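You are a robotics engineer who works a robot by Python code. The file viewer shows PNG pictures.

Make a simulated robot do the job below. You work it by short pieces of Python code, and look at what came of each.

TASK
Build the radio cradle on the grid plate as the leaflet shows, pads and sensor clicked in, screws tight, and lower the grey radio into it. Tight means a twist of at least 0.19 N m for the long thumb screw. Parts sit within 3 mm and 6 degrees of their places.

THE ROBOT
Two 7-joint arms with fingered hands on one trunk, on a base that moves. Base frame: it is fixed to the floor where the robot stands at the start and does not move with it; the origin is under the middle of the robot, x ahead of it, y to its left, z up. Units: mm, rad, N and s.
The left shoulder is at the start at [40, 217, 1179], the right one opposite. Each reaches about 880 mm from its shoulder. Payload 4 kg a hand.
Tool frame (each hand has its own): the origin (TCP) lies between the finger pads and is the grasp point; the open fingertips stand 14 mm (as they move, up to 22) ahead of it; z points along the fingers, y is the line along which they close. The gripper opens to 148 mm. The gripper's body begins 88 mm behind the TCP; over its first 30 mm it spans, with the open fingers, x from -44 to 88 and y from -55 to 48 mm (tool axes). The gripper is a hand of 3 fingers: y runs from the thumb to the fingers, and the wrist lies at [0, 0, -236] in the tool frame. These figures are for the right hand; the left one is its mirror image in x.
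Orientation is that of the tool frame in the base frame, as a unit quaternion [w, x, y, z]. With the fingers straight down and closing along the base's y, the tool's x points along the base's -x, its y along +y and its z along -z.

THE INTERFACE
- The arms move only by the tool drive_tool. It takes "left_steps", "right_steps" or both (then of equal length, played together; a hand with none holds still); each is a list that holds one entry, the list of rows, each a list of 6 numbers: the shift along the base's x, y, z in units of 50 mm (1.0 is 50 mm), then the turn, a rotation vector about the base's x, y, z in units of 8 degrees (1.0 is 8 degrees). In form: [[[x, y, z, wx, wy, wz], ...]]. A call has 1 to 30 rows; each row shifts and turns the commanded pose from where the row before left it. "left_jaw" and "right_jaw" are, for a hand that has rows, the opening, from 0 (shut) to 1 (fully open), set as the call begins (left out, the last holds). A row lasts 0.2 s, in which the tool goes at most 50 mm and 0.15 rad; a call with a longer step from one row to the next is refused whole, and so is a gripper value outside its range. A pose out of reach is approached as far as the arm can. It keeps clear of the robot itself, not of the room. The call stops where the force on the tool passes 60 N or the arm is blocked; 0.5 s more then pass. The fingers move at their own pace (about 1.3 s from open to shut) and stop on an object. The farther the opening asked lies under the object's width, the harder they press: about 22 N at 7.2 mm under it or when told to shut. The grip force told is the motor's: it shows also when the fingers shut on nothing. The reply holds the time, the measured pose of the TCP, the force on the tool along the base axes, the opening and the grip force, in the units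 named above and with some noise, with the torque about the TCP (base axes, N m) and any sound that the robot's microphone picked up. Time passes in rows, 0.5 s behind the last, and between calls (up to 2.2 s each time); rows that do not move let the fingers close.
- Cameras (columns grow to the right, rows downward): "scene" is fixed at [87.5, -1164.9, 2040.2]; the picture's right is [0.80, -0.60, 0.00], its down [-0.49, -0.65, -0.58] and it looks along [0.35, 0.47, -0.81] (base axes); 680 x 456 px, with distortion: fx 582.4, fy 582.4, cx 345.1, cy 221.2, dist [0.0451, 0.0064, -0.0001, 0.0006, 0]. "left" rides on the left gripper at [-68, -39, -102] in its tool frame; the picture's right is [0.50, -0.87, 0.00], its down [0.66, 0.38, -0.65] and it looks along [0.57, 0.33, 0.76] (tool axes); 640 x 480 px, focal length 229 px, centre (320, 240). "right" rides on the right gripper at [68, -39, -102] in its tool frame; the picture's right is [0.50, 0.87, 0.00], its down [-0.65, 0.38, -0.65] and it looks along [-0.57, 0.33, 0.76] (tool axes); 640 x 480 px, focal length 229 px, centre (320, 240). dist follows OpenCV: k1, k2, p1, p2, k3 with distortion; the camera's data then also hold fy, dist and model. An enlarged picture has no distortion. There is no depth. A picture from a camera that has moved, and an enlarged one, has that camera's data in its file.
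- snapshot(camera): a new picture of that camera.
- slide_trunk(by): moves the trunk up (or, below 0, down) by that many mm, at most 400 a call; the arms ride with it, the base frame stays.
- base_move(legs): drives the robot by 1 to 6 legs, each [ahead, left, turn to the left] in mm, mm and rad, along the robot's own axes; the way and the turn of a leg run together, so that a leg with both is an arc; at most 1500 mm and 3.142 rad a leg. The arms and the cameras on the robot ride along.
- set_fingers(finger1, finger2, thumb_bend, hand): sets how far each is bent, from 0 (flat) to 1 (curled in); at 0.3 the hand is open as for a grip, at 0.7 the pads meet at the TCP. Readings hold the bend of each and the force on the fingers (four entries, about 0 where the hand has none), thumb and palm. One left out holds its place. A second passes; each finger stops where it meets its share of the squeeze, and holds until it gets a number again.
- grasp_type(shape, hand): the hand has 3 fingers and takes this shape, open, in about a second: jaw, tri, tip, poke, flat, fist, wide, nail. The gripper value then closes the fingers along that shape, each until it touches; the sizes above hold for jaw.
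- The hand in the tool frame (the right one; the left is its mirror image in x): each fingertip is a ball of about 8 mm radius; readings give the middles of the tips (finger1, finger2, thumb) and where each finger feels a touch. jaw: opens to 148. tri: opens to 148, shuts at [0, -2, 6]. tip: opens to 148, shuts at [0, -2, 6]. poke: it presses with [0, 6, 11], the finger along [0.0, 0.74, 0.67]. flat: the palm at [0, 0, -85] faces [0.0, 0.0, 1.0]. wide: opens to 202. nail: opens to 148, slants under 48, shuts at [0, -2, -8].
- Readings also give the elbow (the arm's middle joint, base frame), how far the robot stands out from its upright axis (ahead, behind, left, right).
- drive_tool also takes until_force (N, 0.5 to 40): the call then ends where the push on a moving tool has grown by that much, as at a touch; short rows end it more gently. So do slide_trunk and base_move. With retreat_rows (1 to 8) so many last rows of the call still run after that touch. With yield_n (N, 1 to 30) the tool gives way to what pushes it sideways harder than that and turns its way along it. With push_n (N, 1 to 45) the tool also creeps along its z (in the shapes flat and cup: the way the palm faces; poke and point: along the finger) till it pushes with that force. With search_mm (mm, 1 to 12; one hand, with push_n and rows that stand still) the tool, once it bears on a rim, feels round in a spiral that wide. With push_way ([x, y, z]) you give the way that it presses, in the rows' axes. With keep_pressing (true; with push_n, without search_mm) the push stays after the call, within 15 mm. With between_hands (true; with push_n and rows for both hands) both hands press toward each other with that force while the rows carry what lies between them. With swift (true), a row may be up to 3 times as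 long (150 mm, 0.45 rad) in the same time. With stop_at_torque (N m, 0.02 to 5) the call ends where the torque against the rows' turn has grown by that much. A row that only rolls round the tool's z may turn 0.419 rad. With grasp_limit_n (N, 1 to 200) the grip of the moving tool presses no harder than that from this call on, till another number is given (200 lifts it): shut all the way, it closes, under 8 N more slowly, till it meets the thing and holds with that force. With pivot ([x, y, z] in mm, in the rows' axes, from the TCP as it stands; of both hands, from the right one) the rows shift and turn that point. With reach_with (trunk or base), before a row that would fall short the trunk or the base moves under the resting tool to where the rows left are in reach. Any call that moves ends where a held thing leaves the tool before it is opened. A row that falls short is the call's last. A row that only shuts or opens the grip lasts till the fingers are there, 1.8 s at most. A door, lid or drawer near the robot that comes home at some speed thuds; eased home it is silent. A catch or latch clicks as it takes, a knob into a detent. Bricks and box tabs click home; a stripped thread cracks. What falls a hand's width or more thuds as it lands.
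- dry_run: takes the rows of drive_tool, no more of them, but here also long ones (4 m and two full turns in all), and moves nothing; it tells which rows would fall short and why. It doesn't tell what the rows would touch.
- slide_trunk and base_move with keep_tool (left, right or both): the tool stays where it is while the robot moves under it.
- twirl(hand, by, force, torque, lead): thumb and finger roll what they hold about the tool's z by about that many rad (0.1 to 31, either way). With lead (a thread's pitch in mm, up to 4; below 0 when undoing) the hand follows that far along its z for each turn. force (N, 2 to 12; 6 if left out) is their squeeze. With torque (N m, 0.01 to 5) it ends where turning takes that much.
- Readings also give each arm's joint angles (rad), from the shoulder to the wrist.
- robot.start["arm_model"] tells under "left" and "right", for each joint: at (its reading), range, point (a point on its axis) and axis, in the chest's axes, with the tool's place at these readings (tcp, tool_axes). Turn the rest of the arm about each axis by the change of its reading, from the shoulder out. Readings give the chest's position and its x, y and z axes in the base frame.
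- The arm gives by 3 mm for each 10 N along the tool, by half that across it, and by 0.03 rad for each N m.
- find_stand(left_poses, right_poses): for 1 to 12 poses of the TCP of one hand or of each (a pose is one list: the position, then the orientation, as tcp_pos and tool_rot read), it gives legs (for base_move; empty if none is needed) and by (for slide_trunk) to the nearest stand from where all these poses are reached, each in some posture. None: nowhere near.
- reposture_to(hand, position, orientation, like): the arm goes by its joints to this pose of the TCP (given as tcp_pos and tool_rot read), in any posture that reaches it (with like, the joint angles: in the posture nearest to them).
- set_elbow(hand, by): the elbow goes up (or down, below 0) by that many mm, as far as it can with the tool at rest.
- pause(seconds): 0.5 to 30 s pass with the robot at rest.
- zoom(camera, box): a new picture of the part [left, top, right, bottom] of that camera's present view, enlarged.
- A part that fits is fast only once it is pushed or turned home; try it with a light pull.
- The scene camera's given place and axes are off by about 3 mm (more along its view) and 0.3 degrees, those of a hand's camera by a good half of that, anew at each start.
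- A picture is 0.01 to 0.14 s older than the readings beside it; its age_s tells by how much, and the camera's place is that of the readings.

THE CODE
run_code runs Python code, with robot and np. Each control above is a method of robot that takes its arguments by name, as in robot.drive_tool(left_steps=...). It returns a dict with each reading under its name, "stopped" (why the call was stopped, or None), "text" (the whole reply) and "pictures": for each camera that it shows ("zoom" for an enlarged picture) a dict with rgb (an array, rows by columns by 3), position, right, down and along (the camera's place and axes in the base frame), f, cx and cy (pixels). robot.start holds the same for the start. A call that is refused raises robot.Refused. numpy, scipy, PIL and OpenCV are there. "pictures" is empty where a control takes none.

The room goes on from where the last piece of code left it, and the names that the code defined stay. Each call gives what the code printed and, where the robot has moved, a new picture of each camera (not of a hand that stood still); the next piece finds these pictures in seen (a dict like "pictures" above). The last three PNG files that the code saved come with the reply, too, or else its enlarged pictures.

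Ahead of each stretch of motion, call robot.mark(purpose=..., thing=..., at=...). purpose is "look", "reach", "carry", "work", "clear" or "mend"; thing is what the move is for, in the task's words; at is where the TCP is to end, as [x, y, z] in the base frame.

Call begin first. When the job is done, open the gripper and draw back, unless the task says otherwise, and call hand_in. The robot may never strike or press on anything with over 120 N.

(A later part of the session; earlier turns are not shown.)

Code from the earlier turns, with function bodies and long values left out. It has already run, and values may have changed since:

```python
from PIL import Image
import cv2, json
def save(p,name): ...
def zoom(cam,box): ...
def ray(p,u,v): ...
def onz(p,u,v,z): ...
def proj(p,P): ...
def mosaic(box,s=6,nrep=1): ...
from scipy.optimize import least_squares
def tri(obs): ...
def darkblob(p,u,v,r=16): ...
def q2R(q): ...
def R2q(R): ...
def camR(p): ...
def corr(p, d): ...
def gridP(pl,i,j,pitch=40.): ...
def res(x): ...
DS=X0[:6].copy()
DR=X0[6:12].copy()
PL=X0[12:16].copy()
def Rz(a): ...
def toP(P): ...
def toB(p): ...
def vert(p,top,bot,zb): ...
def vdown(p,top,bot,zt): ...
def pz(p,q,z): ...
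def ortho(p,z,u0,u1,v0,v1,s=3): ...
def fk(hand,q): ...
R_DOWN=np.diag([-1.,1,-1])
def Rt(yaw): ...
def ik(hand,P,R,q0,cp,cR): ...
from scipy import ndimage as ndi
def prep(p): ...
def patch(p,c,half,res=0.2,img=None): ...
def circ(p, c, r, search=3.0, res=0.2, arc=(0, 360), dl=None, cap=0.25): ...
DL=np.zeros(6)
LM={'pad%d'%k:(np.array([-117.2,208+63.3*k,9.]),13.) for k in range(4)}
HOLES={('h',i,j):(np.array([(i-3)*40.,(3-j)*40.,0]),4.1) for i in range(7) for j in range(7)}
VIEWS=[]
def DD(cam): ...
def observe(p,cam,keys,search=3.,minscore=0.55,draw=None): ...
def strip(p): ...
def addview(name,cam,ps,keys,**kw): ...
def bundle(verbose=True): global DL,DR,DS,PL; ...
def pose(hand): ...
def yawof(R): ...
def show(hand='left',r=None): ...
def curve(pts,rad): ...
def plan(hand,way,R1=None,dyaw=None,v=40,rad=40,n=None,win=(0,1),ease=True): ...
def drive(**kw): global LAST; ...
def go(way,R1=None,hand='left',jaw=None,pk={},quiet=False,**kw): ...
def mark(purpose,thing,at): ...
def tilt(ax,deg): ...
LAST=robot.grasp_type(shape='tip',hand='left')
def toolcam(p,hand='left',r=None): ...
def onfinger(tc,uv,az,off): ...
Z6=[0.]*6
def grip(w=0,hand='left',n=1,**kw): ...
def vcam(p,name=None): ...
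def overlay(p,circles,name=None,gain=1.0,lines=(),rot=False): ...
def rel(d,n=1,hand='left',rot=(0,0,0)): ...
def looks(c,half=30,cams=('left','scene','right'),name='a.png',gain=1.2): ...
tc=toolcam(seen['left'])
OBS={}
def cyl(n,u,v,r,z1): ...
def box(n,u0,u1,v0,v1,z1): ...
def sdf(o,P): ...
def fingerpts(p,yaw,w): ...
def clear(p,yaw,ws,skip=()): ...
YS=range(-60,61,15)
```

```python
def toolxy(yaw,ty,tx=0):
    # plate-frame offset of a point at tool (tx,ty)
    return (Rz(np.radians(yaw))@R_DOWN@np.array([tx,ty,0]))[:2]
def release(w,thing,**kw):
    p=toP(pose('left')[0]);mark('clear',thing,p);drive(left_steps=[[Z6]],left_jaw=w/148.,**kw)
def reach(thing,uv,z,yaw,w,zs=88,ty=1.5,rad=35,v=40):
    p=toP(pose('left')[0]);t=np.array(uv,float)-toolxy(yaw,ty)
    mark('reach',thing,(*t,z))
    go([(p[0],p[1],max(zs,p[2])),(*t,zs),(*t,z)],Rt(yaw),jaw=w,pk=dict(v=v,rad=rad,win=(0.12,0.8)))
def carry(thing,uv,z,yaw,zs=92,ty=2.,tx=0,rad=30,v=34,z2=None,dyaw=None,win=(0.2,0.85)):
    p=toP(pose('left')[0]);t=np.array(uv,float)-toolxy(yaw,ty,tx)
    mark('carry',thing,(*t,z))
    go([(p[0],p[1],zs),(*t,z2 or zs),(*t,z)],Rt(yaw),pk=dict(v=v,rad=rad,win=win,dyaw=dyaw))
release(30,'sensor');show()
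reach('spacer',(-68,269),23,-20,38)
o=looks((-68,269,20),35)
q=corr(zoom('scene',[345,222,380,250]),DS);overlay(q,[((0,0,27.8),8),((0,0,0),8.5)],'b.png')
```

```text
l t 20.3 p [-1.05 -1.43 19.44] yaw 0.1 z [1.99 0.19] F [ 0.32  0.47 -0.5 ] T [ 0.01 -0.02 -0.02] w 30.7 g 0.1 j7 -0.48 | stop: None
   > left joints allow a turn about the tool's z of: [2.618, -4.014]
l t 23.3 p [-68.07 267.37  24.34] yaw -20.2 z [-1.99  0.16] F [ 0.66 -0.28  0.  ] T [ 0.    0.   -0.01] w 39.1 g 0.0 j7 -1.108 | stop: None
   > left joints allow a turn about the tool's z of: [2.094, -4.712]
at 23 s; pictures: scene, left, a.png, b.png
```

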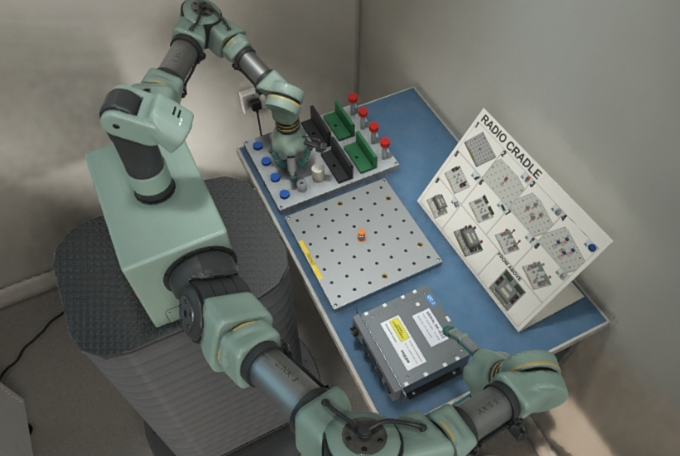

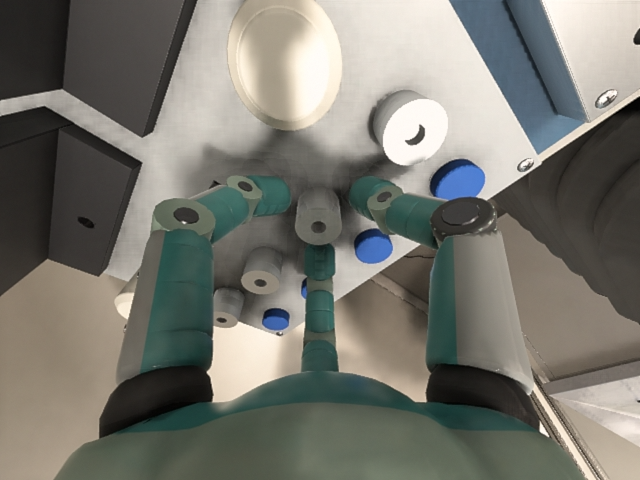

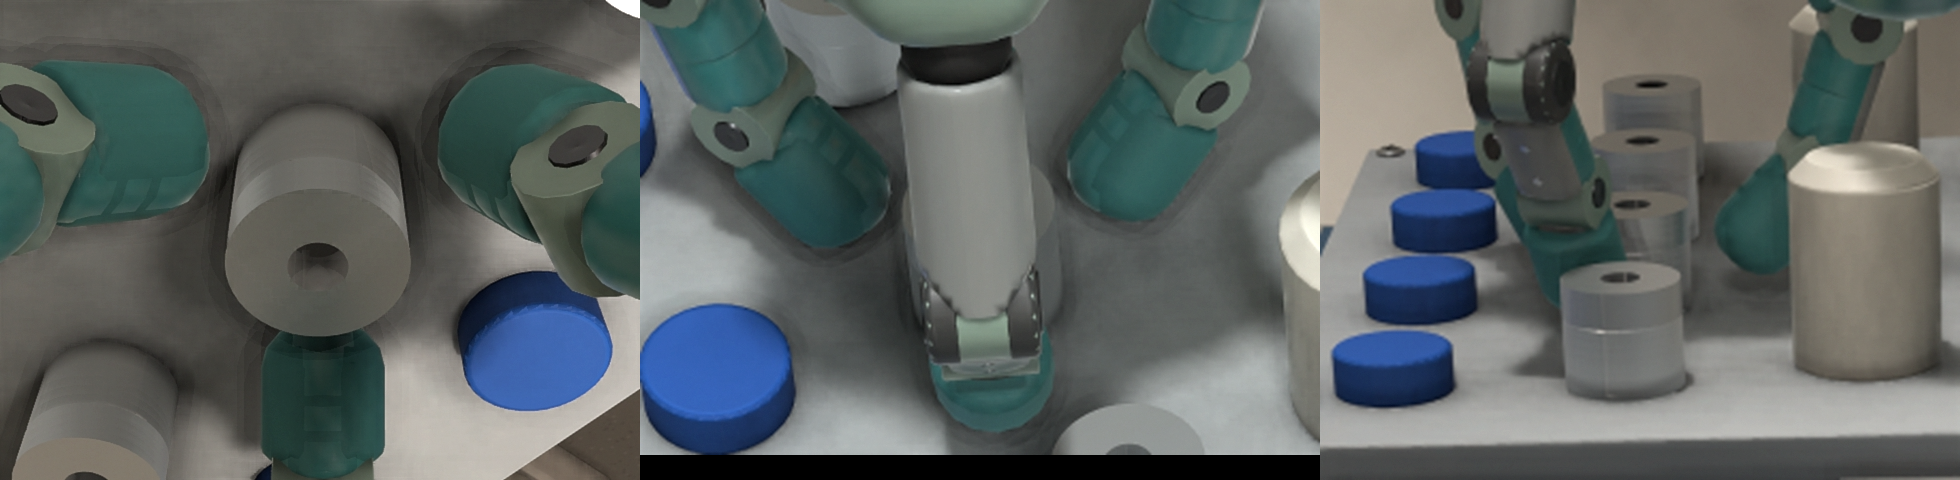

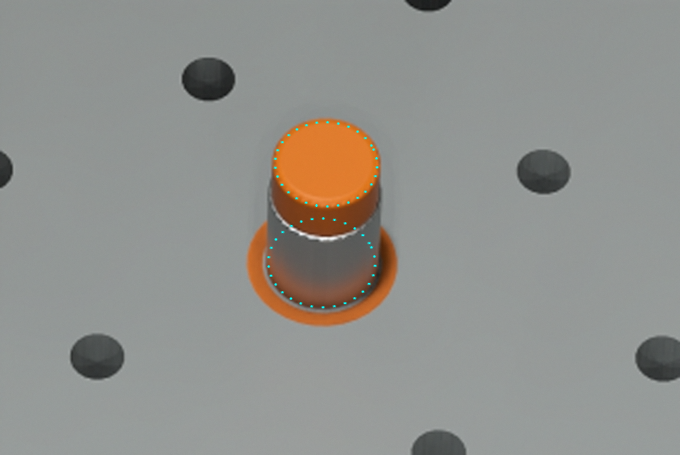

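```python
def localize(cam='left',boxes=([0,0,330,250],[310,0,640,250],[170,30,470,260]),keys=None,minscore=0.7,quiet=True):
    ps=[zoom(cam,b) for b in boxes];keys=keys or list(HOLES)
    obs=[(p,observe(p,cam,keys,minscore=minscore,search=2.5)) for p in ps]
    def f(d):
        o=[]
        for p,ob in obs:
            if not ob: continue
            P=toB(np.array([HOLES[k][0] if k in HOLES else LM[k][0] for k in ob]))
            o.append(((proj(corr(p,DD(cam)+d),P)-np.array(list(ob.values())))/0.4).ravel())
        e=np.concatenate(o);return np.r_[np.sign(e)*np.sqrt(4*np.log1p(e*e/4)),d/[.6,.6,.6,.002,.002,.002]]
    s=least_squares(f,np.zeros(6),x_scale='jac')
    if not quiet: print('loc',sum(len(o) for _,o in obs),s.x*[1,1,1,1e3,1e3,1e3],np.median(abs(s.fun)))
    return DD(cam)+s.x
DR2=DR+[v for v in VIEWS if v['name']=='R2'][0]['d']
def zoomat(cam,c,half,D):
    p=corr(robot.snapshot(camera=cam)['pictures'][cam],D);q=proj(p,toB(c));h=half*p['f']/np.linalg.norm(toB(c)-p['position'])
    H,W=p['rgb'].shape[:2];h=min(h,H/2-1);x=np.clip(q[0],h,W-h);y=np.clip(q[1],h,H-h)
    return corr(zoom(cam,[x-h,y-h,x+h,y+h]),D)
def strip3(ims,name):
    Image.fromarray(np.hstack([np.pad(im,((0,480-im.shape[0]),(0,0),(0,0))) for im in ims])).save(name)
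def held(uv,ztop,h,r,rtop=None,peg=12,zt=0,name='a.png',half=28,cap=0.1):
    D=localize(quiet=False);c=np.array([*uv,ztop],float);mid=(*uv,(ztop+zt)/2)
    a=zoomat('left',mid,half,D);b=zoomat('scene',mid,half,DS);d=zoomat('right',mid,half,DR2)
    ca,sa=circ(a,c,rtop or r,search=5,cap=cap);cb,sb=circ(b,c,rtop or r,search=5,cap=cap);print('left',ca,round(sa,2),'scene',cb,round(sb,2))
    top=ca if ca is not None else c
    if ca is not None and cb is not None:
        P,e=tri([(a,*proj(a,toB(ca))),(b,*proj(b,toB(cb)))]);print('top',toP(P),e)
        if e[0]<0.35: top=toP(P)
    tp=toP(pose('left')[0]);print('top-tcp (tool)',pose('left')[1].T@(toB(top)-pose('left')[0]))
    m=[(top,rtop or r),(top-[0,0,h],r),(top-[0,0,h+peg],3.8),((*uv,zt),4.1)]
    strip3([overlay(a,m,gain=1.4),overlay(b,m,gain=1.2),overlay(d,m,gain=1.3,rot=True)],name)
    return top,(a,b,d)
mark('reach','spacer',(-68,267.4,24))
grip(0,grasp_limit_n=12)
carry('spacer',(40,40),43,0)
print(LAST['left_fingertips'],LAST['left_finger forces'])
top,cs=held((40,40),45,24,13,rtop=4.1)
```

```text
l t 24.8 p [-67.95 267.29  24.04] yaw -20.1 z [-2.32 -3.83] F [-1.1  -0.62 -0.2 ] T [ 0.   -0.01 -0.01] w 23.6 g 12.2 j7 -1.108 | stop: None
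   > left joints allow a turn about the tool's z of: [2.094, -4.712]
   tips [[-15.9, 8.9, 5.7], [15.7, 9.4, 5.0], [-0.3, -18.2, 5.0]] [10.0, 10.1, 0.0, 0.1, 9.4, 0.1]
l t 28.0 p [39.18 38.   42.64] yaw -0.3 z [-0.36  3.98] F [ 0.31 -0.04 -0.6 ] T [-0.03 -0.03  0.  ] w 23.6 g 11.7 j7 -0.66 | stop: None
   > left joints allow a turn about the tool's z of: [2.443, -4.189]
[[-14.6, 8.2, 5.0], [15.7, 9.4, 5.0], [-0.3, -18.2, 5.0]] [10.1, 10.7, 0.0, 0.0, 9.3, 0.0]
loc 32 [-0.22  0.39 -0.12 -0.56 -1.27 -0.06] 0.1878809446793671
left [40.02 37.12 45.  ] 1.63 scene [39.93 37.15 45.  ] 1.71
top [39.96 37.17 44.93] [0.02, 0.02]
top-tcp (tool) [-0.78 -0.82 -2.29]
at 28 s; pictures: scene, left, a.png
```

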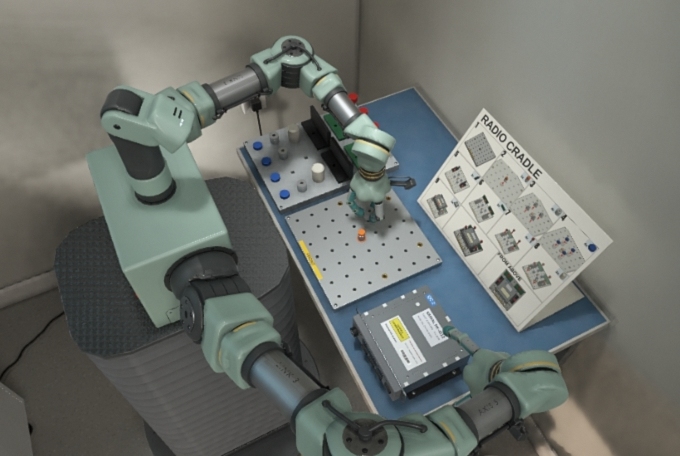

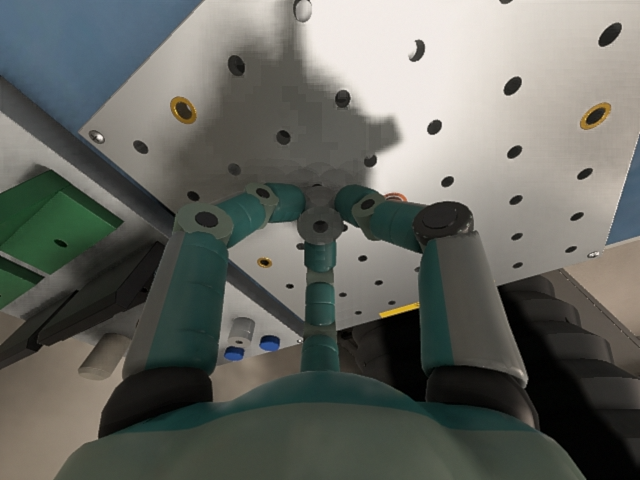

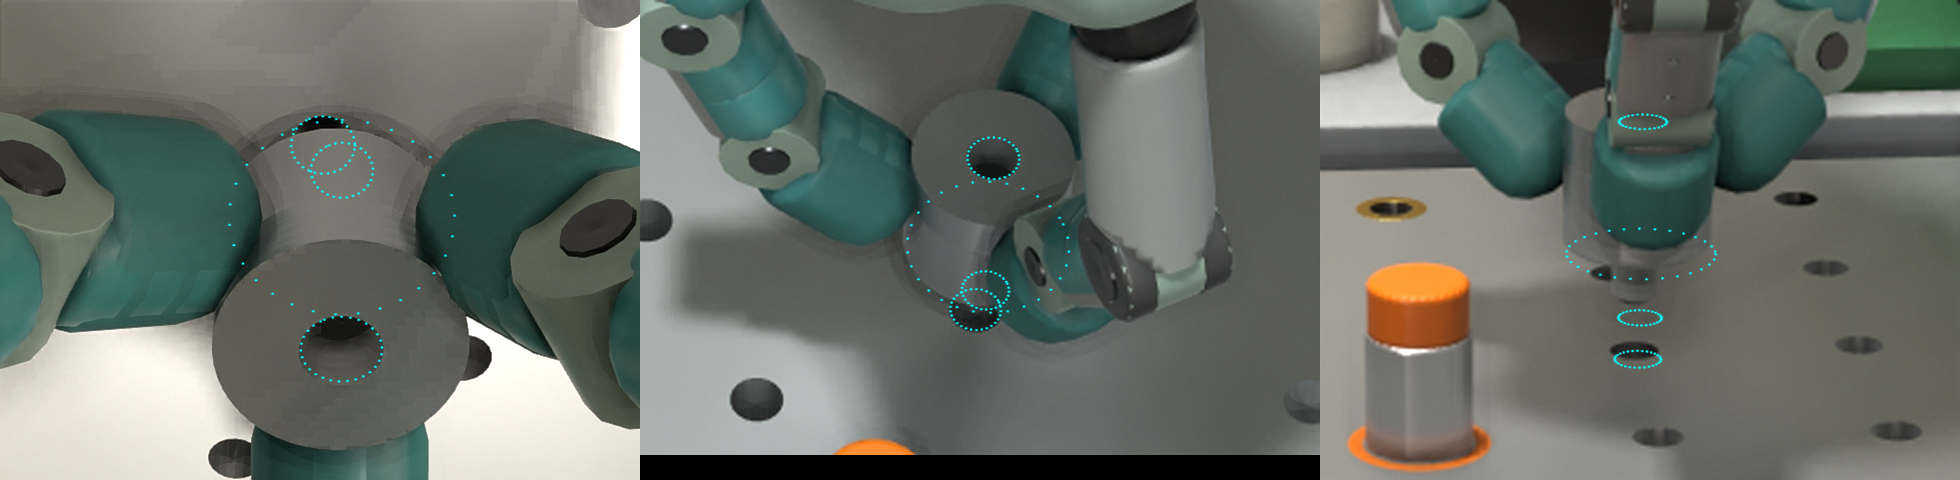

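```python
def insert(thing,dxy,gap,peg=10,over=4,uf=8,**kw):
    p=toP(pose('left')[0]);mark('work',thing,p+[dxy[0],dxy[1],-gap])
    a=max(gap-peg-2.5,1.);b=gap+over-a;n=int(np.ceil(b/3.5))
    drive(left_steps=[rel((dxy[0]*.7,dxy[1]*.7,-a*.5))+rel((dxy[0]*.3,dxy[1]*.3,-a*.5))+rel((0,0,-b),n)],until_force=uf,**kw);show()
    print('   seat expected at z',round(p[2]-gap,1))
insert('spacer',(0.6,2.4),20.9)
o=looks((40,40,15))
```

```text
l t 29.8 p [40.71 40.12 31.24] yaw -0.3 z [-0.36  3.98] F [ 0.17 -0.37  1.8 ] T [ 0.02 -0.05  0.02] w 24.3 g 12.3 j7 -0.658 | stop: stopped in row 6 (left hand): the force on the tool changed by as much as was asked; the commanded pose now lies on the row's line, as far along as the tool got
   > left joints allow a turn about the tool's z of: [2.443, -4.189]
   > stopped in row 6 (left hand): the force on the tool changed by as much as was asked; the commanded pose now lies on the row's line, as far along as the tool got
   seat expected at z 21.7
at 30 s; pictures: scene, left, a.png
```

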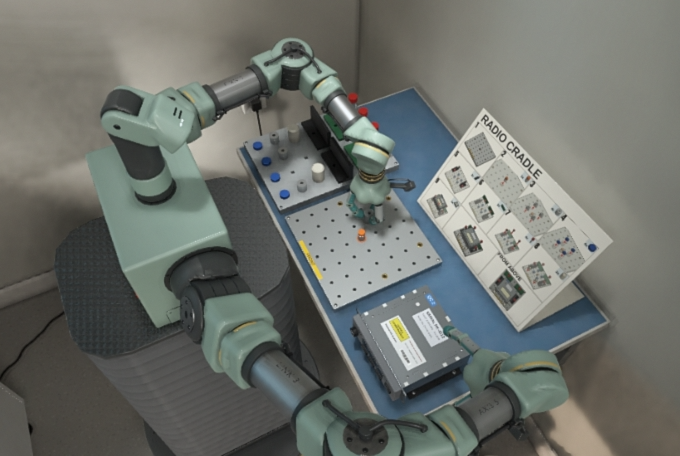

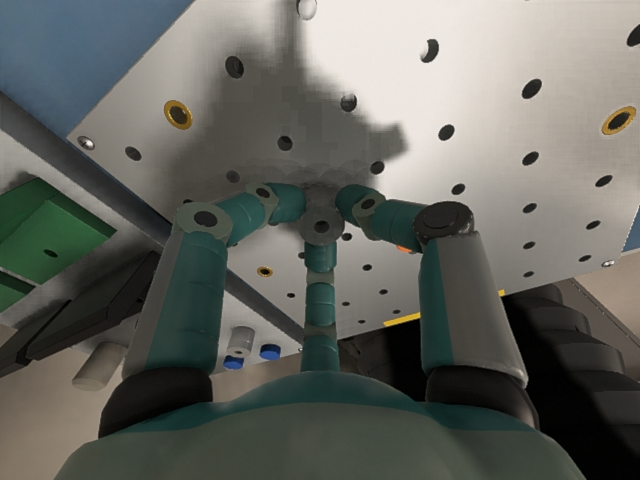

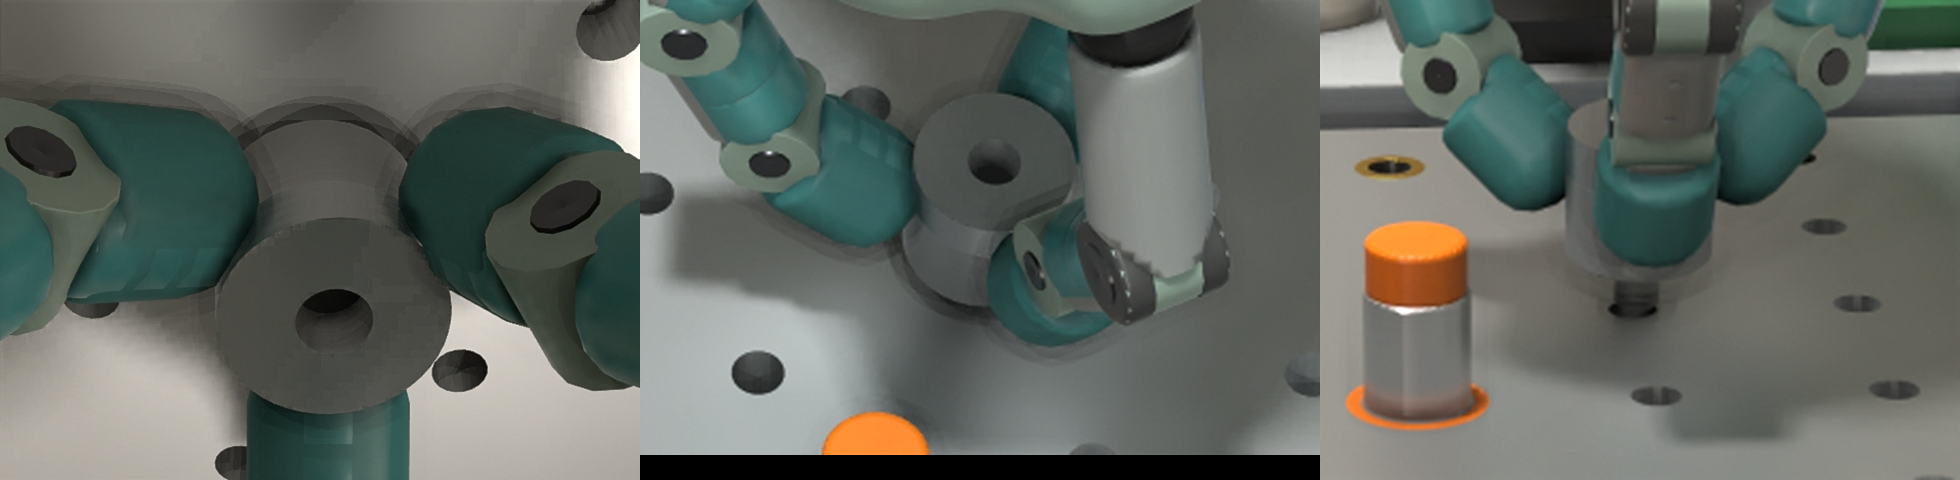

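```python
RK=[('h',i,j) for i in range(7) for j in range(6)]
def locR(quiet=True): return localize('right',boxes=([240,205,390,300],),keys=RK,minscore=0.45,quiet=quiet)
DR2=locR(False)
top,cs=held((40,40),33.5,24,13,rtop=4.1,peg=10)
z=zoomat('right',(40,40,3),14,DR2);overlay(z,[((40,40,0),4.1)],'b.png',gain=2.2,rot=True);zR=z
```

```text
loc 1 [ 0.15  0.02  0.   -0.12  1.02 -0.02] 0.045599732545686805
loc 33 [-0.72  0.5   0.43 -1.07 -0.98 -1.71] 0.21101918174596812
left [40.42 38.69 33.5 ] 1.76 scene [41.31 38.77 33.5 ] 1.62
top [41.   38.32 34.32] [0.05, 0.05]
top-tcp (tool) [-0.3  -1.79 -3.09]
at 30 s; pictures: a.png, b.png
```

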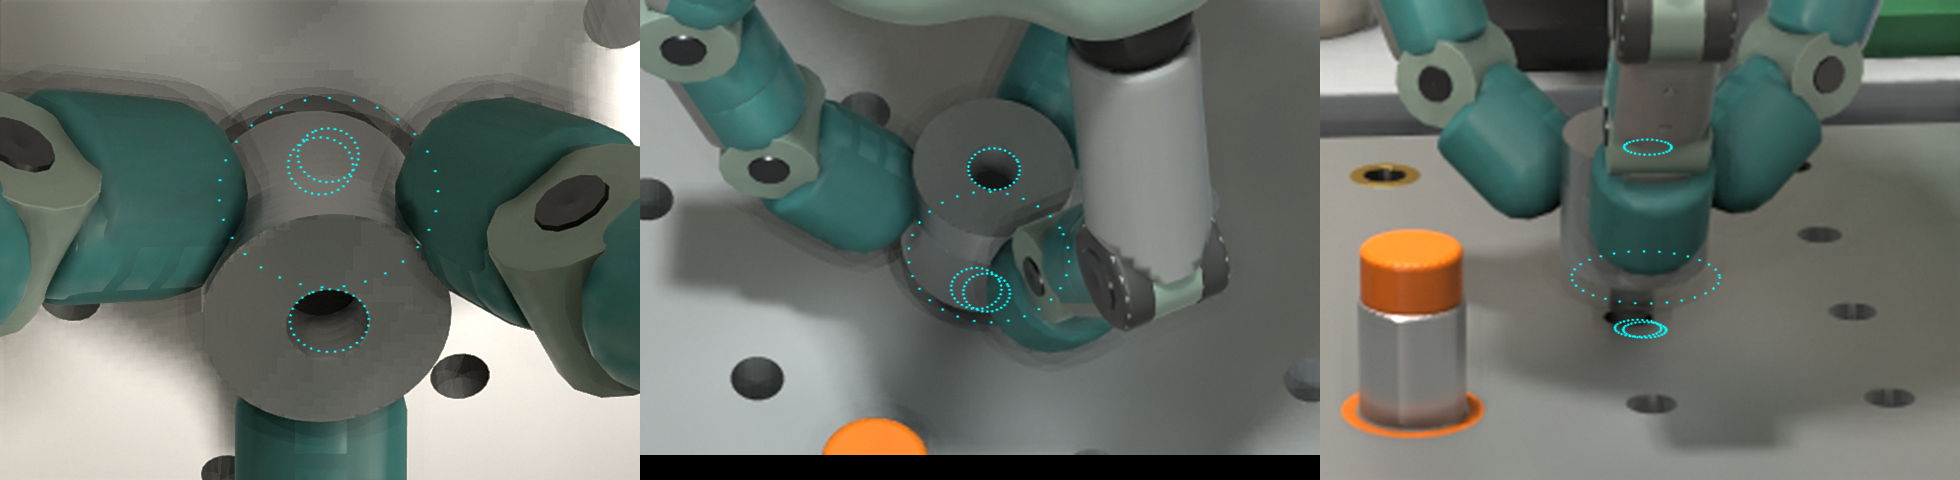

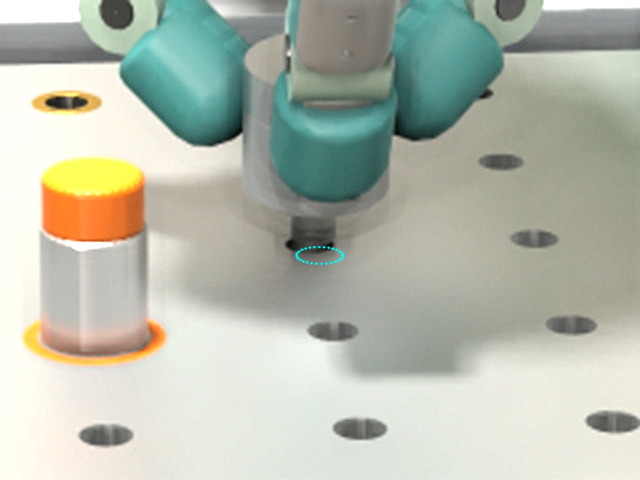

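```python
mark('mend','spacer',(40,40,21.5))
drive(left_steps=[rel((-0.5,-1.9,1.5),2)+rel((0,0,-5),2)+rel((-0.4,1.6,-9.5),3)],until_force=8);show()
o=looks((40,40,15))
```

```text
l t 31.6 p [39.73 39.93 20.84] yaw -0.3 z [5.98 0.55] F [ 1.17 -0.8   5.8 ] T [-0.06  0.03 -0.03] w 24.4 g 12.1 j7 -0.646 | stop: None
   > left joints allow a turn about the tool's z of: [2.443, -4.014]
at 32 s; pictures: scene, left, a.png
```

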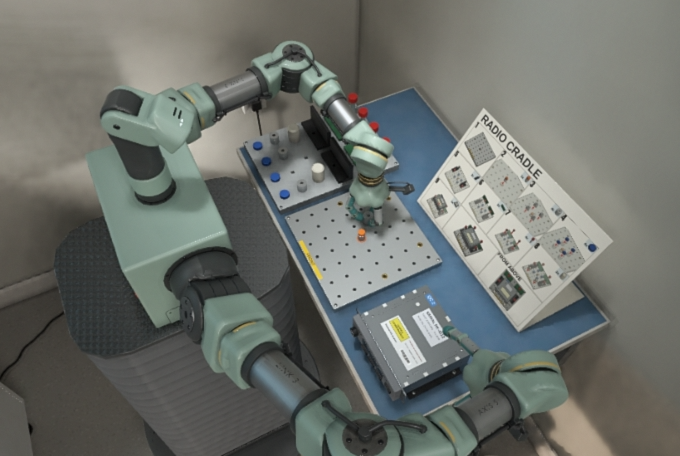

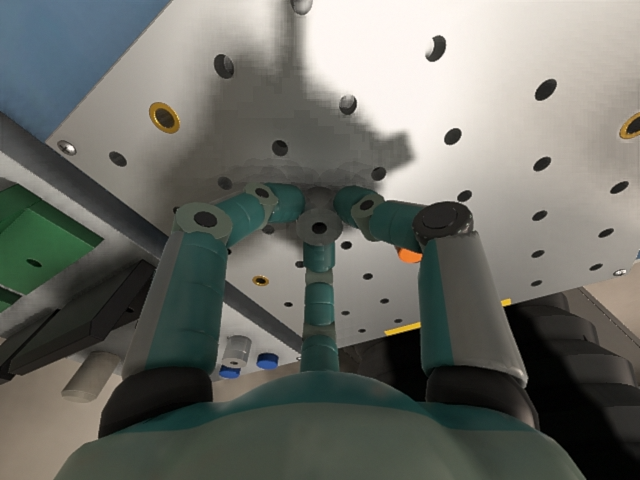

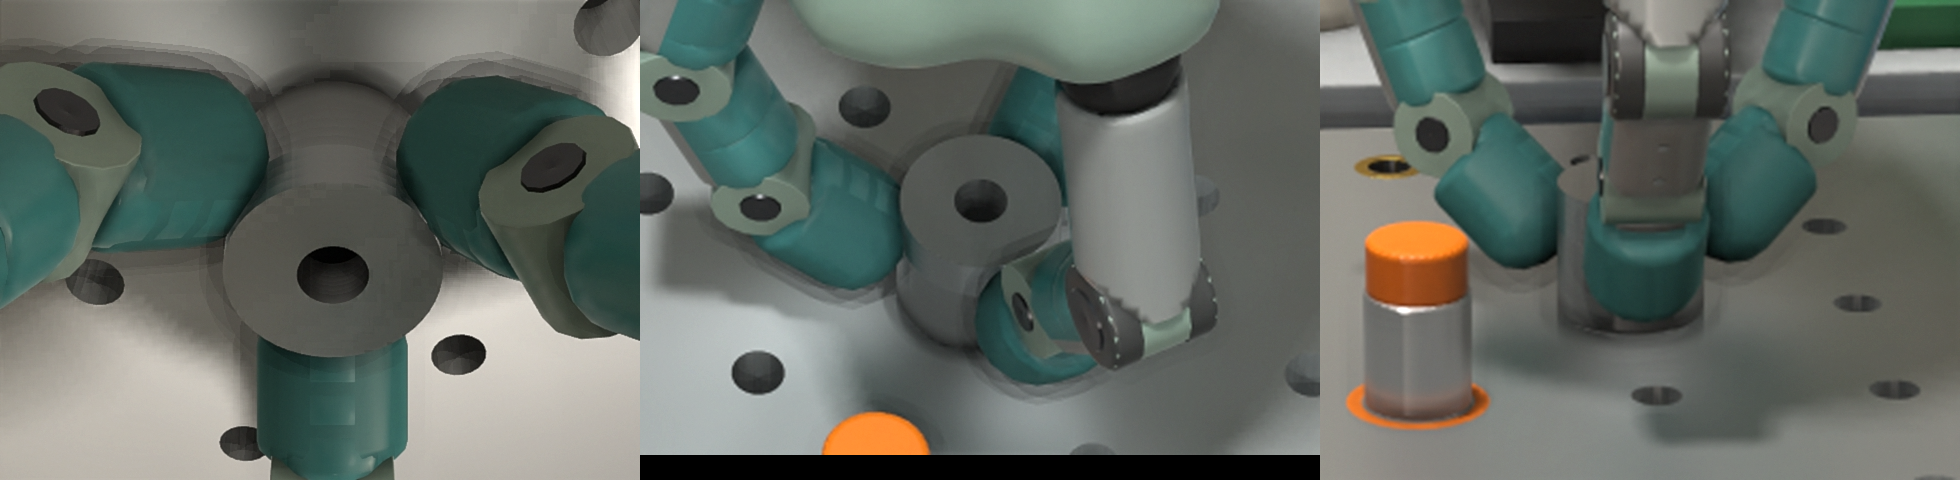

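```python
def intool(c,r,cap=0.1,search=4):
    a=zoomat('left',c,max(2.2*r,22),DL);cc,sc=circ(a,np.array(c,float),r,search=search,cap=cap)
    P,R=pose('left');t=R.T@(toB(cc)-P);print('part',cc,round(sc,2),'in tool',t,'tcp',toP(P));return cc,t,a
def seated(c,r):
    b=zoomat('scene',c,25,DS);cc,sc=circ(b,np.array(c,float),r,search=3,cap=0.1);print('seat check',cc,round(sc,2));return b
release(36,'spacer');show()
del OBS['sp1'];cyl('S1',40,40,13,24)
reach('spacer',(-68,332),23.5,-25,38,ty=-0.3)
cc,t,a=intool((-68,332,26),4.1);b=seated((40,40,24),4.1)
```

```text
l t 33.6 p [41.15 38.88 20.54] yaw -0.3 z [3.8  2.36] F [ 0.15 -0.28  0.6 ] T [-0.02 -0.01 -0.01] w 36.0 g 0.0 j7 -0.646 | stop: None
   > left joints allow a turn about the tool's z of: [2.443, -4.014]
l t 36.8 p [-70.36 333.31  20.34] yaw -24.5 z [-1.99  0.24] F [-0.18 -0.14  0.  ] T [ 0.01  0.   -0.03] w 38.9 g 0.0 j7 -1.4 | stop: None
   > left joints allow a turn about the tool's z of: [1.745, -5.061]
part [-68.58 331.52  26.  ] 1.48 in tool [-2.35 -0.9  -5.66] tcp [-70.36 333.31  20.34]
seat check [39.6 39.4 24. ] 2.09
at 37 s; pictures: scene, left, 179_zoom.png, 181_zoom.png
```

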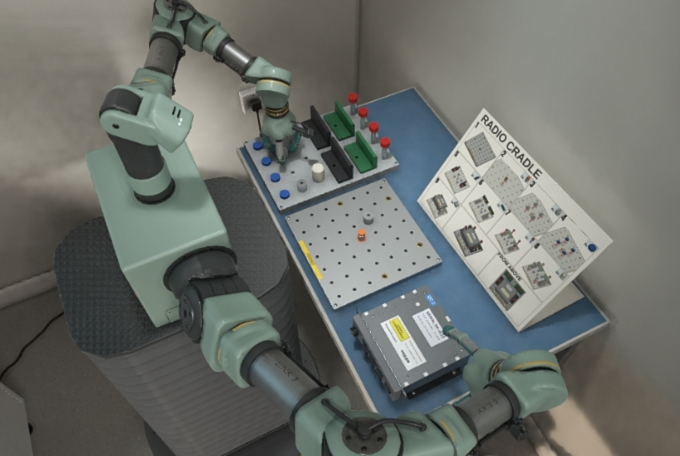

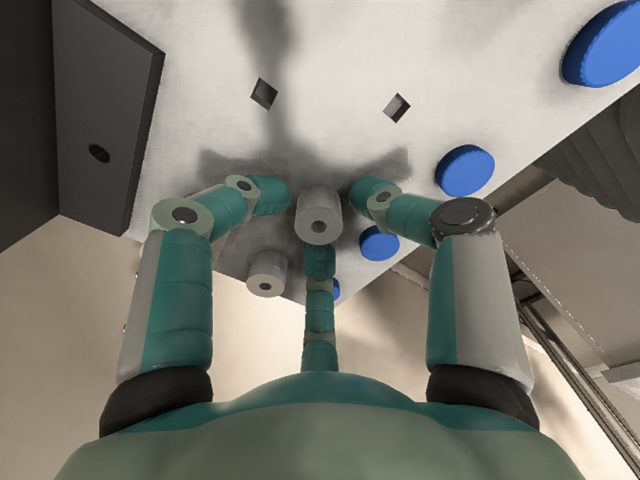

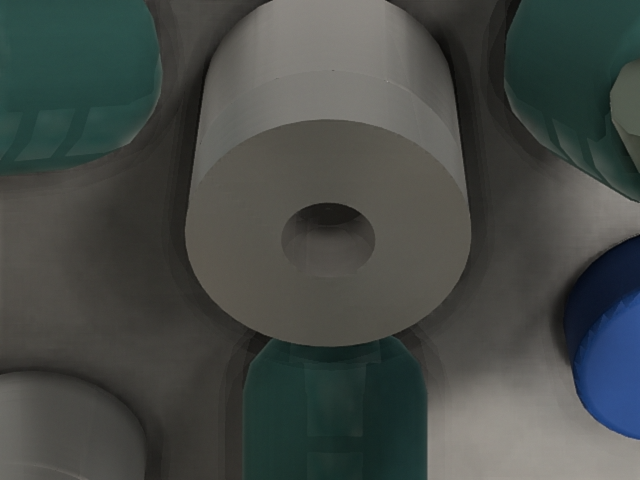

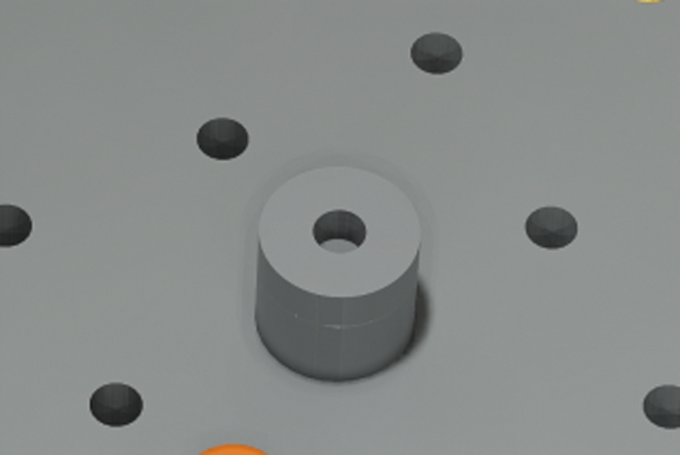

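```python
import re
def drytips(hand,row):
    t=robot.dry_run(**{hand+'_steps':[[row]]})['text']
    l=[x for x in t.split('\n') if x.startswith(hand+' fingertips at')][0]
    return np.array(json.loads(l.split(': ')[1]))
def cmdtips(hand='left',n=10):
    acc=0
    for k in range(n):
        s=(k+.5)/n-.5;acc=acc+drytips(hand,[s/50]*3+[0,0,0])-s
    return acc/n
P,R=pose('left');ct=cmdtips();mt=P+np.array(LAST['left_fingertips'])@R.T
print(toP(ct),toP(mt),toP(ct)-toP(mt),sep='\n')
d=robot.dry_run(left_steps=[[Z6]]);print({k:v for k,v in d.items() if k!='pictures'})
```

```text
[[-41.99 335.66  16.04]
 [-85.19 354.51  16.14]
 [-81.09 308.46  15.04]]
[[-42.52 335.35  14.58]
 [-85.76 354.28  15.18]
 [-82.28 308.85  13.86]]
[[ 0.52  0.31  1.45]
 [ 0.57  0.23  0.96]
 [ 1.19 -0.39  1.18]]
{'stopped': None, 'text': 'every row is in reach\nleft fingertips at the last pose, as now bent (base frame): [[624.0, -211.0, 856.0], [586.0, -184.0, 856.0], [581.0, -230.0, 855.0]]', 'every row is in reach': '', 'left fingertips at the last pose, as now bent (base frame)': [[624.0, -211.0, 856.0], [586.0, -184.0, 856.0], [581.0, -230.0, 855.0]]}
at 37 s; pictures: scene
```

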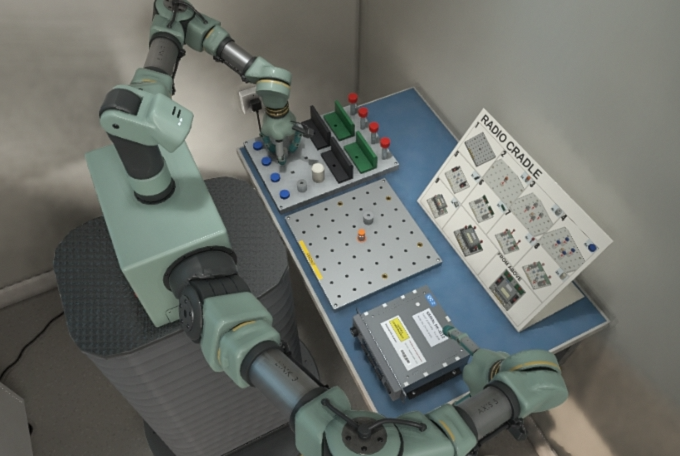

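```python
def cmdpos(hand='left',n=4):
    acc=[]
    for k in range(n):
        s=(k+.5)/n-.5;sh=[s/50]*3
        a=drytips(hand,sh+[0,0,0]).mean(0)-s;b=drytips(hand,sh+[0,0,22.5]).mean(0)-s;c=drytips(hand,sh+[22.5,0,0]).mean(0)-s
        acc.append([(a[0]+b[0])/2,(a[1]+b[1])/2,(a[2]+c[2])/2])
    return np.mean(acc,0)
print(toP(cmdpos()),toP(cmdpos(n=7)),toP(pose('left')[0]))
print(toP(cmdpos('right')),toP(pose('right')[0]))
```

```text
[-69.66 333.06  21.16] [-69.69 333.05  21.11] [-70.36 333.31  20.34]
[ -22.2  -450.83  176.79] [ -22.54 -451.01  176.84]
at 37 s; pictures: scene
```

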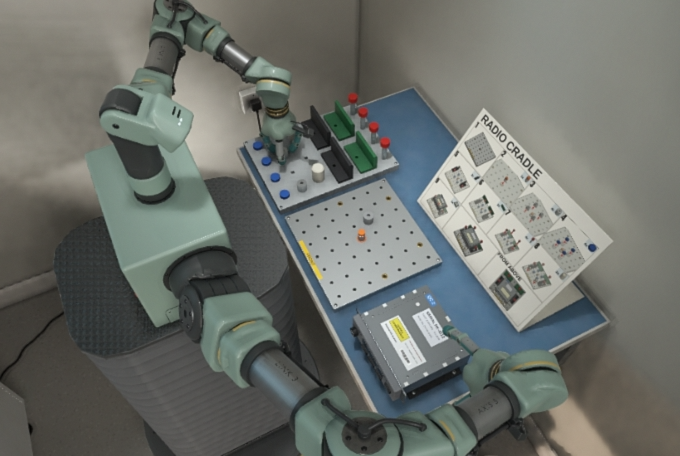

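```python
_plan=plan
def plan(hand,way,R1=None,dyaw=None,v=40,rad=40,n=None,win=(0,1),ease=True):
    global LAST
    keep=LAST;L=dict(LAST);L[hand+'_tcp_pos']=cmdpos(hand);LAST=L
    try: return _plan(hand,way,R1,dyaw,v,rad,n,win,ease)
    finally: LAST=keep
def cp_(hand='left'): return toP(cmdpos(hand))
def nudge(t,want=(0,-0.3),dz=0,thing='',tol=0.7):
    R=pose('left')[1];d=Rz(PL[3]).T@(R@np.array([t[0]-want[0],t[1]-want[1],0]));d[2]=dz
    if np.linalg.norm(d)>tol:
        mark('reach',thing,toP(pose('left')[0])+d);drive(left_steps=[rel(d)]);show()
def reach(thing,uv,z,yaw,w,zs=88,ty=-0.3,rad=35,v=40,tx=0,dyaw=None):
    p=cp_();t=np.array(uv,float)-toolxy(yaw,ty,tx)
    mark('reach',thing,(*t,z))
    go([(p[0],p[1],max(zs,p[2])),(*t,zs),(*t,z)],Rt(yaw),jaw=w,pk=dict(v=v,rad=rad,win=(0.12,0.8),dyaw=dyaw))
def carry(thing,uv,z,yaw,zs=92,ty=-0.5,tx=-0.4,rad=30,v=34,z2=None,dyaw=None,win=(0.2,0.85)):
    p=cp_();t=np.array(uv,float)-toolxy(yaw,ty,tx)
    mark('carry',thing,(*t,z))
    go([(p[0],p[1],zs),(*t,z2 or zs),(*t,z)],Rt(yaw),pk=dict(v=v,rad=rad,win=win,dyaw=dyaw))
nudge(t,dz=2,thing='spacer')
cc,t,a=intool((-68,332,26),4.1)
grip(0)
cc,t,a=intool((-68,332,26),4.1)
print([(y,clear((40,-40,20),y,[36,24])[0]) for y in YS])
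carry('spacer',(40,-40),40,-50)
print(LAST['left_fingertips'])
```

```text
l t 37.3 p [-67.15 330.36  23.04] yaw -24.5 z [-1.99  0.24] F [ 0.17 -0.37 -0.1 ] T [-0.02 -0.    0.  ] w 38.9 g 0.0 j7 -1.398 | stop: None
   > left joints allow a turn about the tool's z of: [1.745, -5.061]
part [-67.96 330.76  26.  ] 1.44 in tool [ 0.91  0.03 -2.96] tcp [-67.15 330.36  23.04]
l t 38.8 p [-67.3  330.12  23.14] yaw -24.5 z [-1.99  0.24] F [-0.51  0.   -0.6 ] T [0.01 0.   0.  ] w 21.9 g 8.2 j7 -1.398 | stop: None
   > left joints allow a turn about the tool's z of: [1.745, -5.061]
   tips [[-15.9, 9.9, 5.6], [17.1, 11.5, 5.2], [-0.4, -16.3, 6.1]] [5.9, 8.1, 0.0, 0.0, 7.8, 0.0]
part [-67.71 331.63  26.  ] 1.43 in tool [ 1.    1.2  -2.86] tcp [-67.3  330.12  23.14]
[(-60, 14.7), (-45, 10.9), (-30, 0.7), (-15, -4.3), (0, 0.7), (15, 10.9), (30, 22.1), (45, 17.7), (60, 14.7)]
l t 43.5 p [ 39.71 -40.08  39.94] yaw -50.4 z [2.03 5.64] F [-0.06 -0.22 -0.3 ] T [-0.    0.01 -0.02] w 21.6 g 8.7 j7 -1.45 | stop: None
   > left joints allow a turn about the tool's z of: [1.571, -4.887]
[[-15.9, 9.9, 5.6], [16.9, 9.7, 5.9], [-0.4, -16.3, 6.1]]
at 43 s; pictures: scene, left, 243_zoom.png, 246_zoom.png
```

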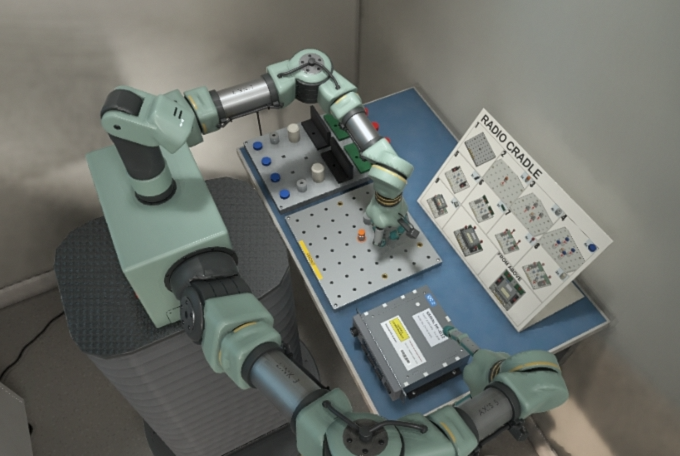

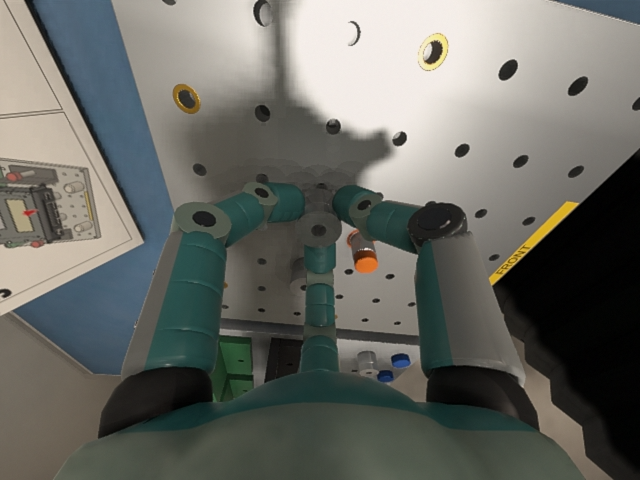

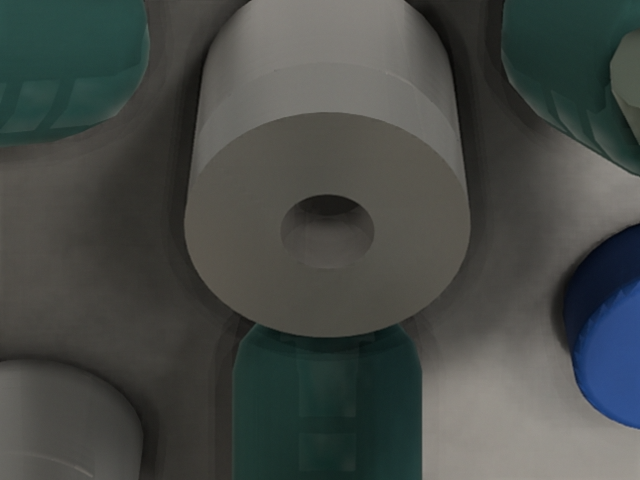

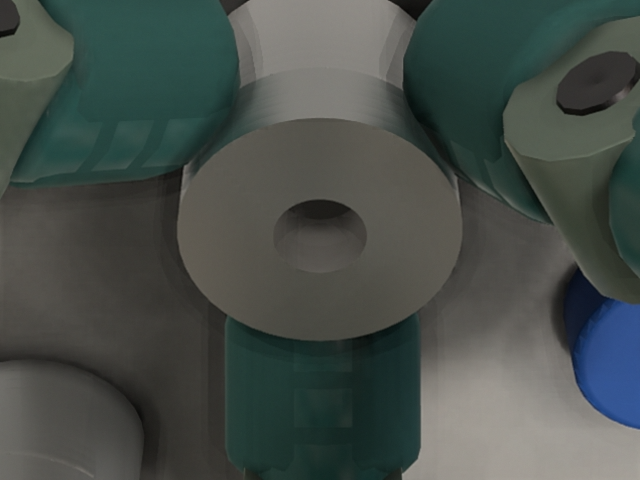

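```python
def locR(quiet=True):
    p=zoom('right',[240,200,390,305]);g=ndi.gaussian_filter(p['rgb'].astype(np.float32).mean(2),1.0)
    dog=ndi.gaussian_filter(g,7)-ndi.gaussian_filter(g,(1,2.5));q=corr(p,DR)
    px=proj(q,toB(np.array([HOLES[k][0] for k in RK])))
    best=max(((np.clip(ndi.map_coordinates(dog,[px[:,1]+b,px[:,0]+a],order=1),-5,15).sum(),a,b) for a in range(-9,10) for b in range(-9,10)))
    D=DR+np.array([0,0,0,best[2]/p['f'],-best[1]/p['f'],0])
    ob={}
    for k in RK:
        q=corr(p,D);cc,sc=circ(q,HOLES[k][0],4.1,search=3.5)
        if cc is not None and sc>0.5: ob[k]=proj(q,toB(cc))
    P=toB(np.array([HOLES[k][0] for k in ob]));Q=np.array(list(ob.values()))
    def f(d):
        e=((proj(corr(p,DR+d),P)-Q)/0.3).ravel();return np.r_[np.sign(e)*np.sqrt(4*np.log1p(e*e/4)),d/[.6,.6,.6,.002,.002,.002]]
    s=least_squares(f,D-DR,x_scale='jac')
    if not quiet: print('locR',len(ob),s.x*[1,1,1,1e3,1e3,1e3],round(np.median(abs(s.fun)),2))
    return DR+s.x
from scipy.optimize import minimize
def fingermask(p):
    c=ndi.gaussian_filter(p['rgb'].astype(np.float32),(1,1,0))+4
    m=(c[...,1]/c[...,0]>1.17)&(c[...,2]<c[...,1]*1.25)
    return ndi.binary_dilation(m,iterations=4)
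def axisframe(tl):
    a=np.array([tl[0],tl[1],-1.]);a/=np.linalg.norm(a);e1=np.cross([0,1,0],a);e1/=np.linalg.norm(e1);return a,e1,np.cross(a,e1)
TT=np.linspace(0,2*np.pi,72,endpoint=False)
def ring(top,tl,d,r):
    a,e1,e2=axisframe(tl);return top+a*d+r*(np.cos(TT)[:,None]*e1+np.sin(TT)[:,None]*e2)
def outline(p,top,tl,segs,rings=()):
    hulls=[cv2.convexHull(np.float32(proj(p,toB(np.r_[ring(top,tl,d0,r),ring(top,tl,d1,r)]))))[:,0] for d0,d1,r in segs]
    pts=[];nr=[]
    def samp(h,step=3.):
        h=np.r_[h,h[:1]];s=np.r_[0,np.cumsum(np.linalg.norm(np.diff(h,axis=0),axis=1))];u=np.arange(0,s[-1],step)
        q=np.c_[np.interp(u,s,h[:,0]),np.interp(u,s,h[:,1])];t=np.roll(q,-1,0)-np.roll(q,1,0);t/=np.linalg.norm(t,axis=1)[:,None];return q,np.c_[t[:,1],-t[:,0]]
    for k,h in enumerate(hulls):
        q,n=samp(h);keep=np.ones(len(q),bool)
        for j,h2 in enumerate(hulls):
            if j<k or (j>k and segs[j][2]>segs[k][2]): keep&=np.array([cv2.pointPolygonTest(h2,(float(x),float(y)),False)<0 for x,y in q])
        pts.append(q[keep]);nr.append(n[keep])
    for d,r in rings:
        q,n=samp(proj(p,toB(ring(top,tl,d,r))));pts.append(q);nr.append(n)
    return np.concatenate(pts),np.concatenate(nr)
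def fitpart(cams,top0,segs,rings=(),wts=(1,1,2),tl0=(0,0),free_top=1.5,cap=0.04):
    G=[]
    for p in cams:
        lg=prep(p);G.append((np.stack([ndi.gaussian_filter(lg,(1.0,1.0,0),order=o) for o in [(0,1,0),(1,0,0)]],-1),fingermask(p)))
    def score(x):
        S=0
        for p,(g,m),w in zip(cams,G,wts):
            q,n=outline(p,top0+x[:3],x[3:]/30,segs,rings);qq=q.astype(np.float32)
            gx=cv2.remap(np.ascontiguousarray(g[...,0]),qq[None,:,0],qq[None,:,1],cv2.INTER_LINEAR)[0] if 0 else None
            ix=np.clip(q[:,0],0,m.shape[1]-1.01);iy=np.clip(q[:,1],0,m.shape[0]-1.01);x0=ix.astype(int);y0=iy.astype(int);fx=(ix-x0)[:,None,None];fy=(iy-y0)[:,None,None]
            gg=g[y0,x0]*(1-fx)*(1-fy)+g[y0,x0+1]*fx*(1-fy)+g[y0+1,x0]*(1-fx)*fy+g[y0+1,x0+1]*fx*fy
            e=np.linalg.norm((gg*n[:,None,:]).sum(-1),axis=1);e=e/(e+cap)
            S+=w*np.sum(np.where(m[y0,x0],0.15,e)-0.15)
        return S-np.sum((x[:3]/free_top)**2)
    cand=sorted([(-score(np.array([0,0,0,a+tl0[0]*30,b+tl0[1]*30])),a,b) for a in np.arange(-3,3.1,.5) for b in np.arange(-3,3.1,.5)])[:3]
    rs=[]
    for _,a,b in cand:
        x0=np.array([0,0,0,a+tl0[0]*30,b+tl0[1]*30]);rs.append(minimize(lambda x:-score(x),x0,method='Nelder-Mead',options=dict(initial_simplex=np.r_[[x0],x0+np.eye(5)*.3],xatol=.02,fatol=.05)))
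    s=min(rs,key=lambda s:s.fun);return top0+s.x[:3],s.x[3:]/30,-s.fun
def drawfit(cams,top,tl,segs,rings,extra=(),name='a.png'):
    ims=[]
    for k,p in enumerate(cams):
        im=overlay(p,extra,gain=[1.5,1.3,1.5][k])
        for q in outline(p,top,tl,segs,rings)[0][::3]: cv2.circle(im,tuple(np.int32(q*16)),10,(255,255,0),-1,cv2.LINE_AA,4)
        ims.append(im[::-1,::-1] if k==2 else im)
    strip3(ims,name)
def held(uv,ztop,segs,rings,zt=0,half=30,rfind=None,name='a.png'):
    global DR2
    D=localize(quiet=False);DR2=locR(False);c=np.array([*uv,ztop],float);mid=(*uv,(ztop+zt)/2)
    cams=[zoomat('left',mid,half,D),zoomat('scene',mid,half,DS),zoomat('right',mid,half,DR2)]
    r=rfind or rings[0][1]
    ca,sa=circ(cams[0],c,r,search=5,cap=.1);cb,sb=circ(cams[1],c,r,search=5,cap=.1);print('left',ca,round(sa,2),'scene',cb,round(sb,2))
    top=ca if ca is not None else c
    if ca is not None and cb is not None:
        P,e=tri([(cams[0],*proj(cams[0],toB(ca))),(cams[1],*proj(cams[1],toB(cb)))])
        if e[0]<0.3 and np.linalg.norm(toP(P)-top)<3.5: top=toP(P)
    top,tl,sc=fitpart(cams,top,segs,rings);tip=top+axisframe(tl)[0]*segs[-1][1]
    P,R=pose('left');print('top',top,'tip',tip,'lean deg',np.degrees(tl),'score',round(sc),'top in tool',R.T@(toB(top)-P),'cmd-meas',cp_()-toP(P))
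    drawfit(cams,top,tl,segs,rings,[((*uv,zt),4.1)],name);return top,tip,cams
SPACER=([(0,24,13),(24,34,3.7)],[(0,4.1),(0,13)])
top,tip,cams=held((40,-40),43.5,*SPACER)
```

```text
loc 28 [-0.58  0.58  0.19 -1.83 -0.92 -1.19] 0.22814363599964343
locR 26 [-0.06 -1.02  0.77  0.72 -1.1  -0.93] 0.34
left [ 41.01 -37.84  43.5 ] 1.52 scene [ 40.78 -38.14  43.5 ] 1.22
top [ 40.94 -37.4   43.06] tip [ 42.13 -37.36   9.08] lean deg [2.01 0.06] score 382 top in tool [ 1.3   2.67 -3.11] cmd-meas [0.26 0.97 0.1 ]
at 43 s; pictures: scene, a.png
```

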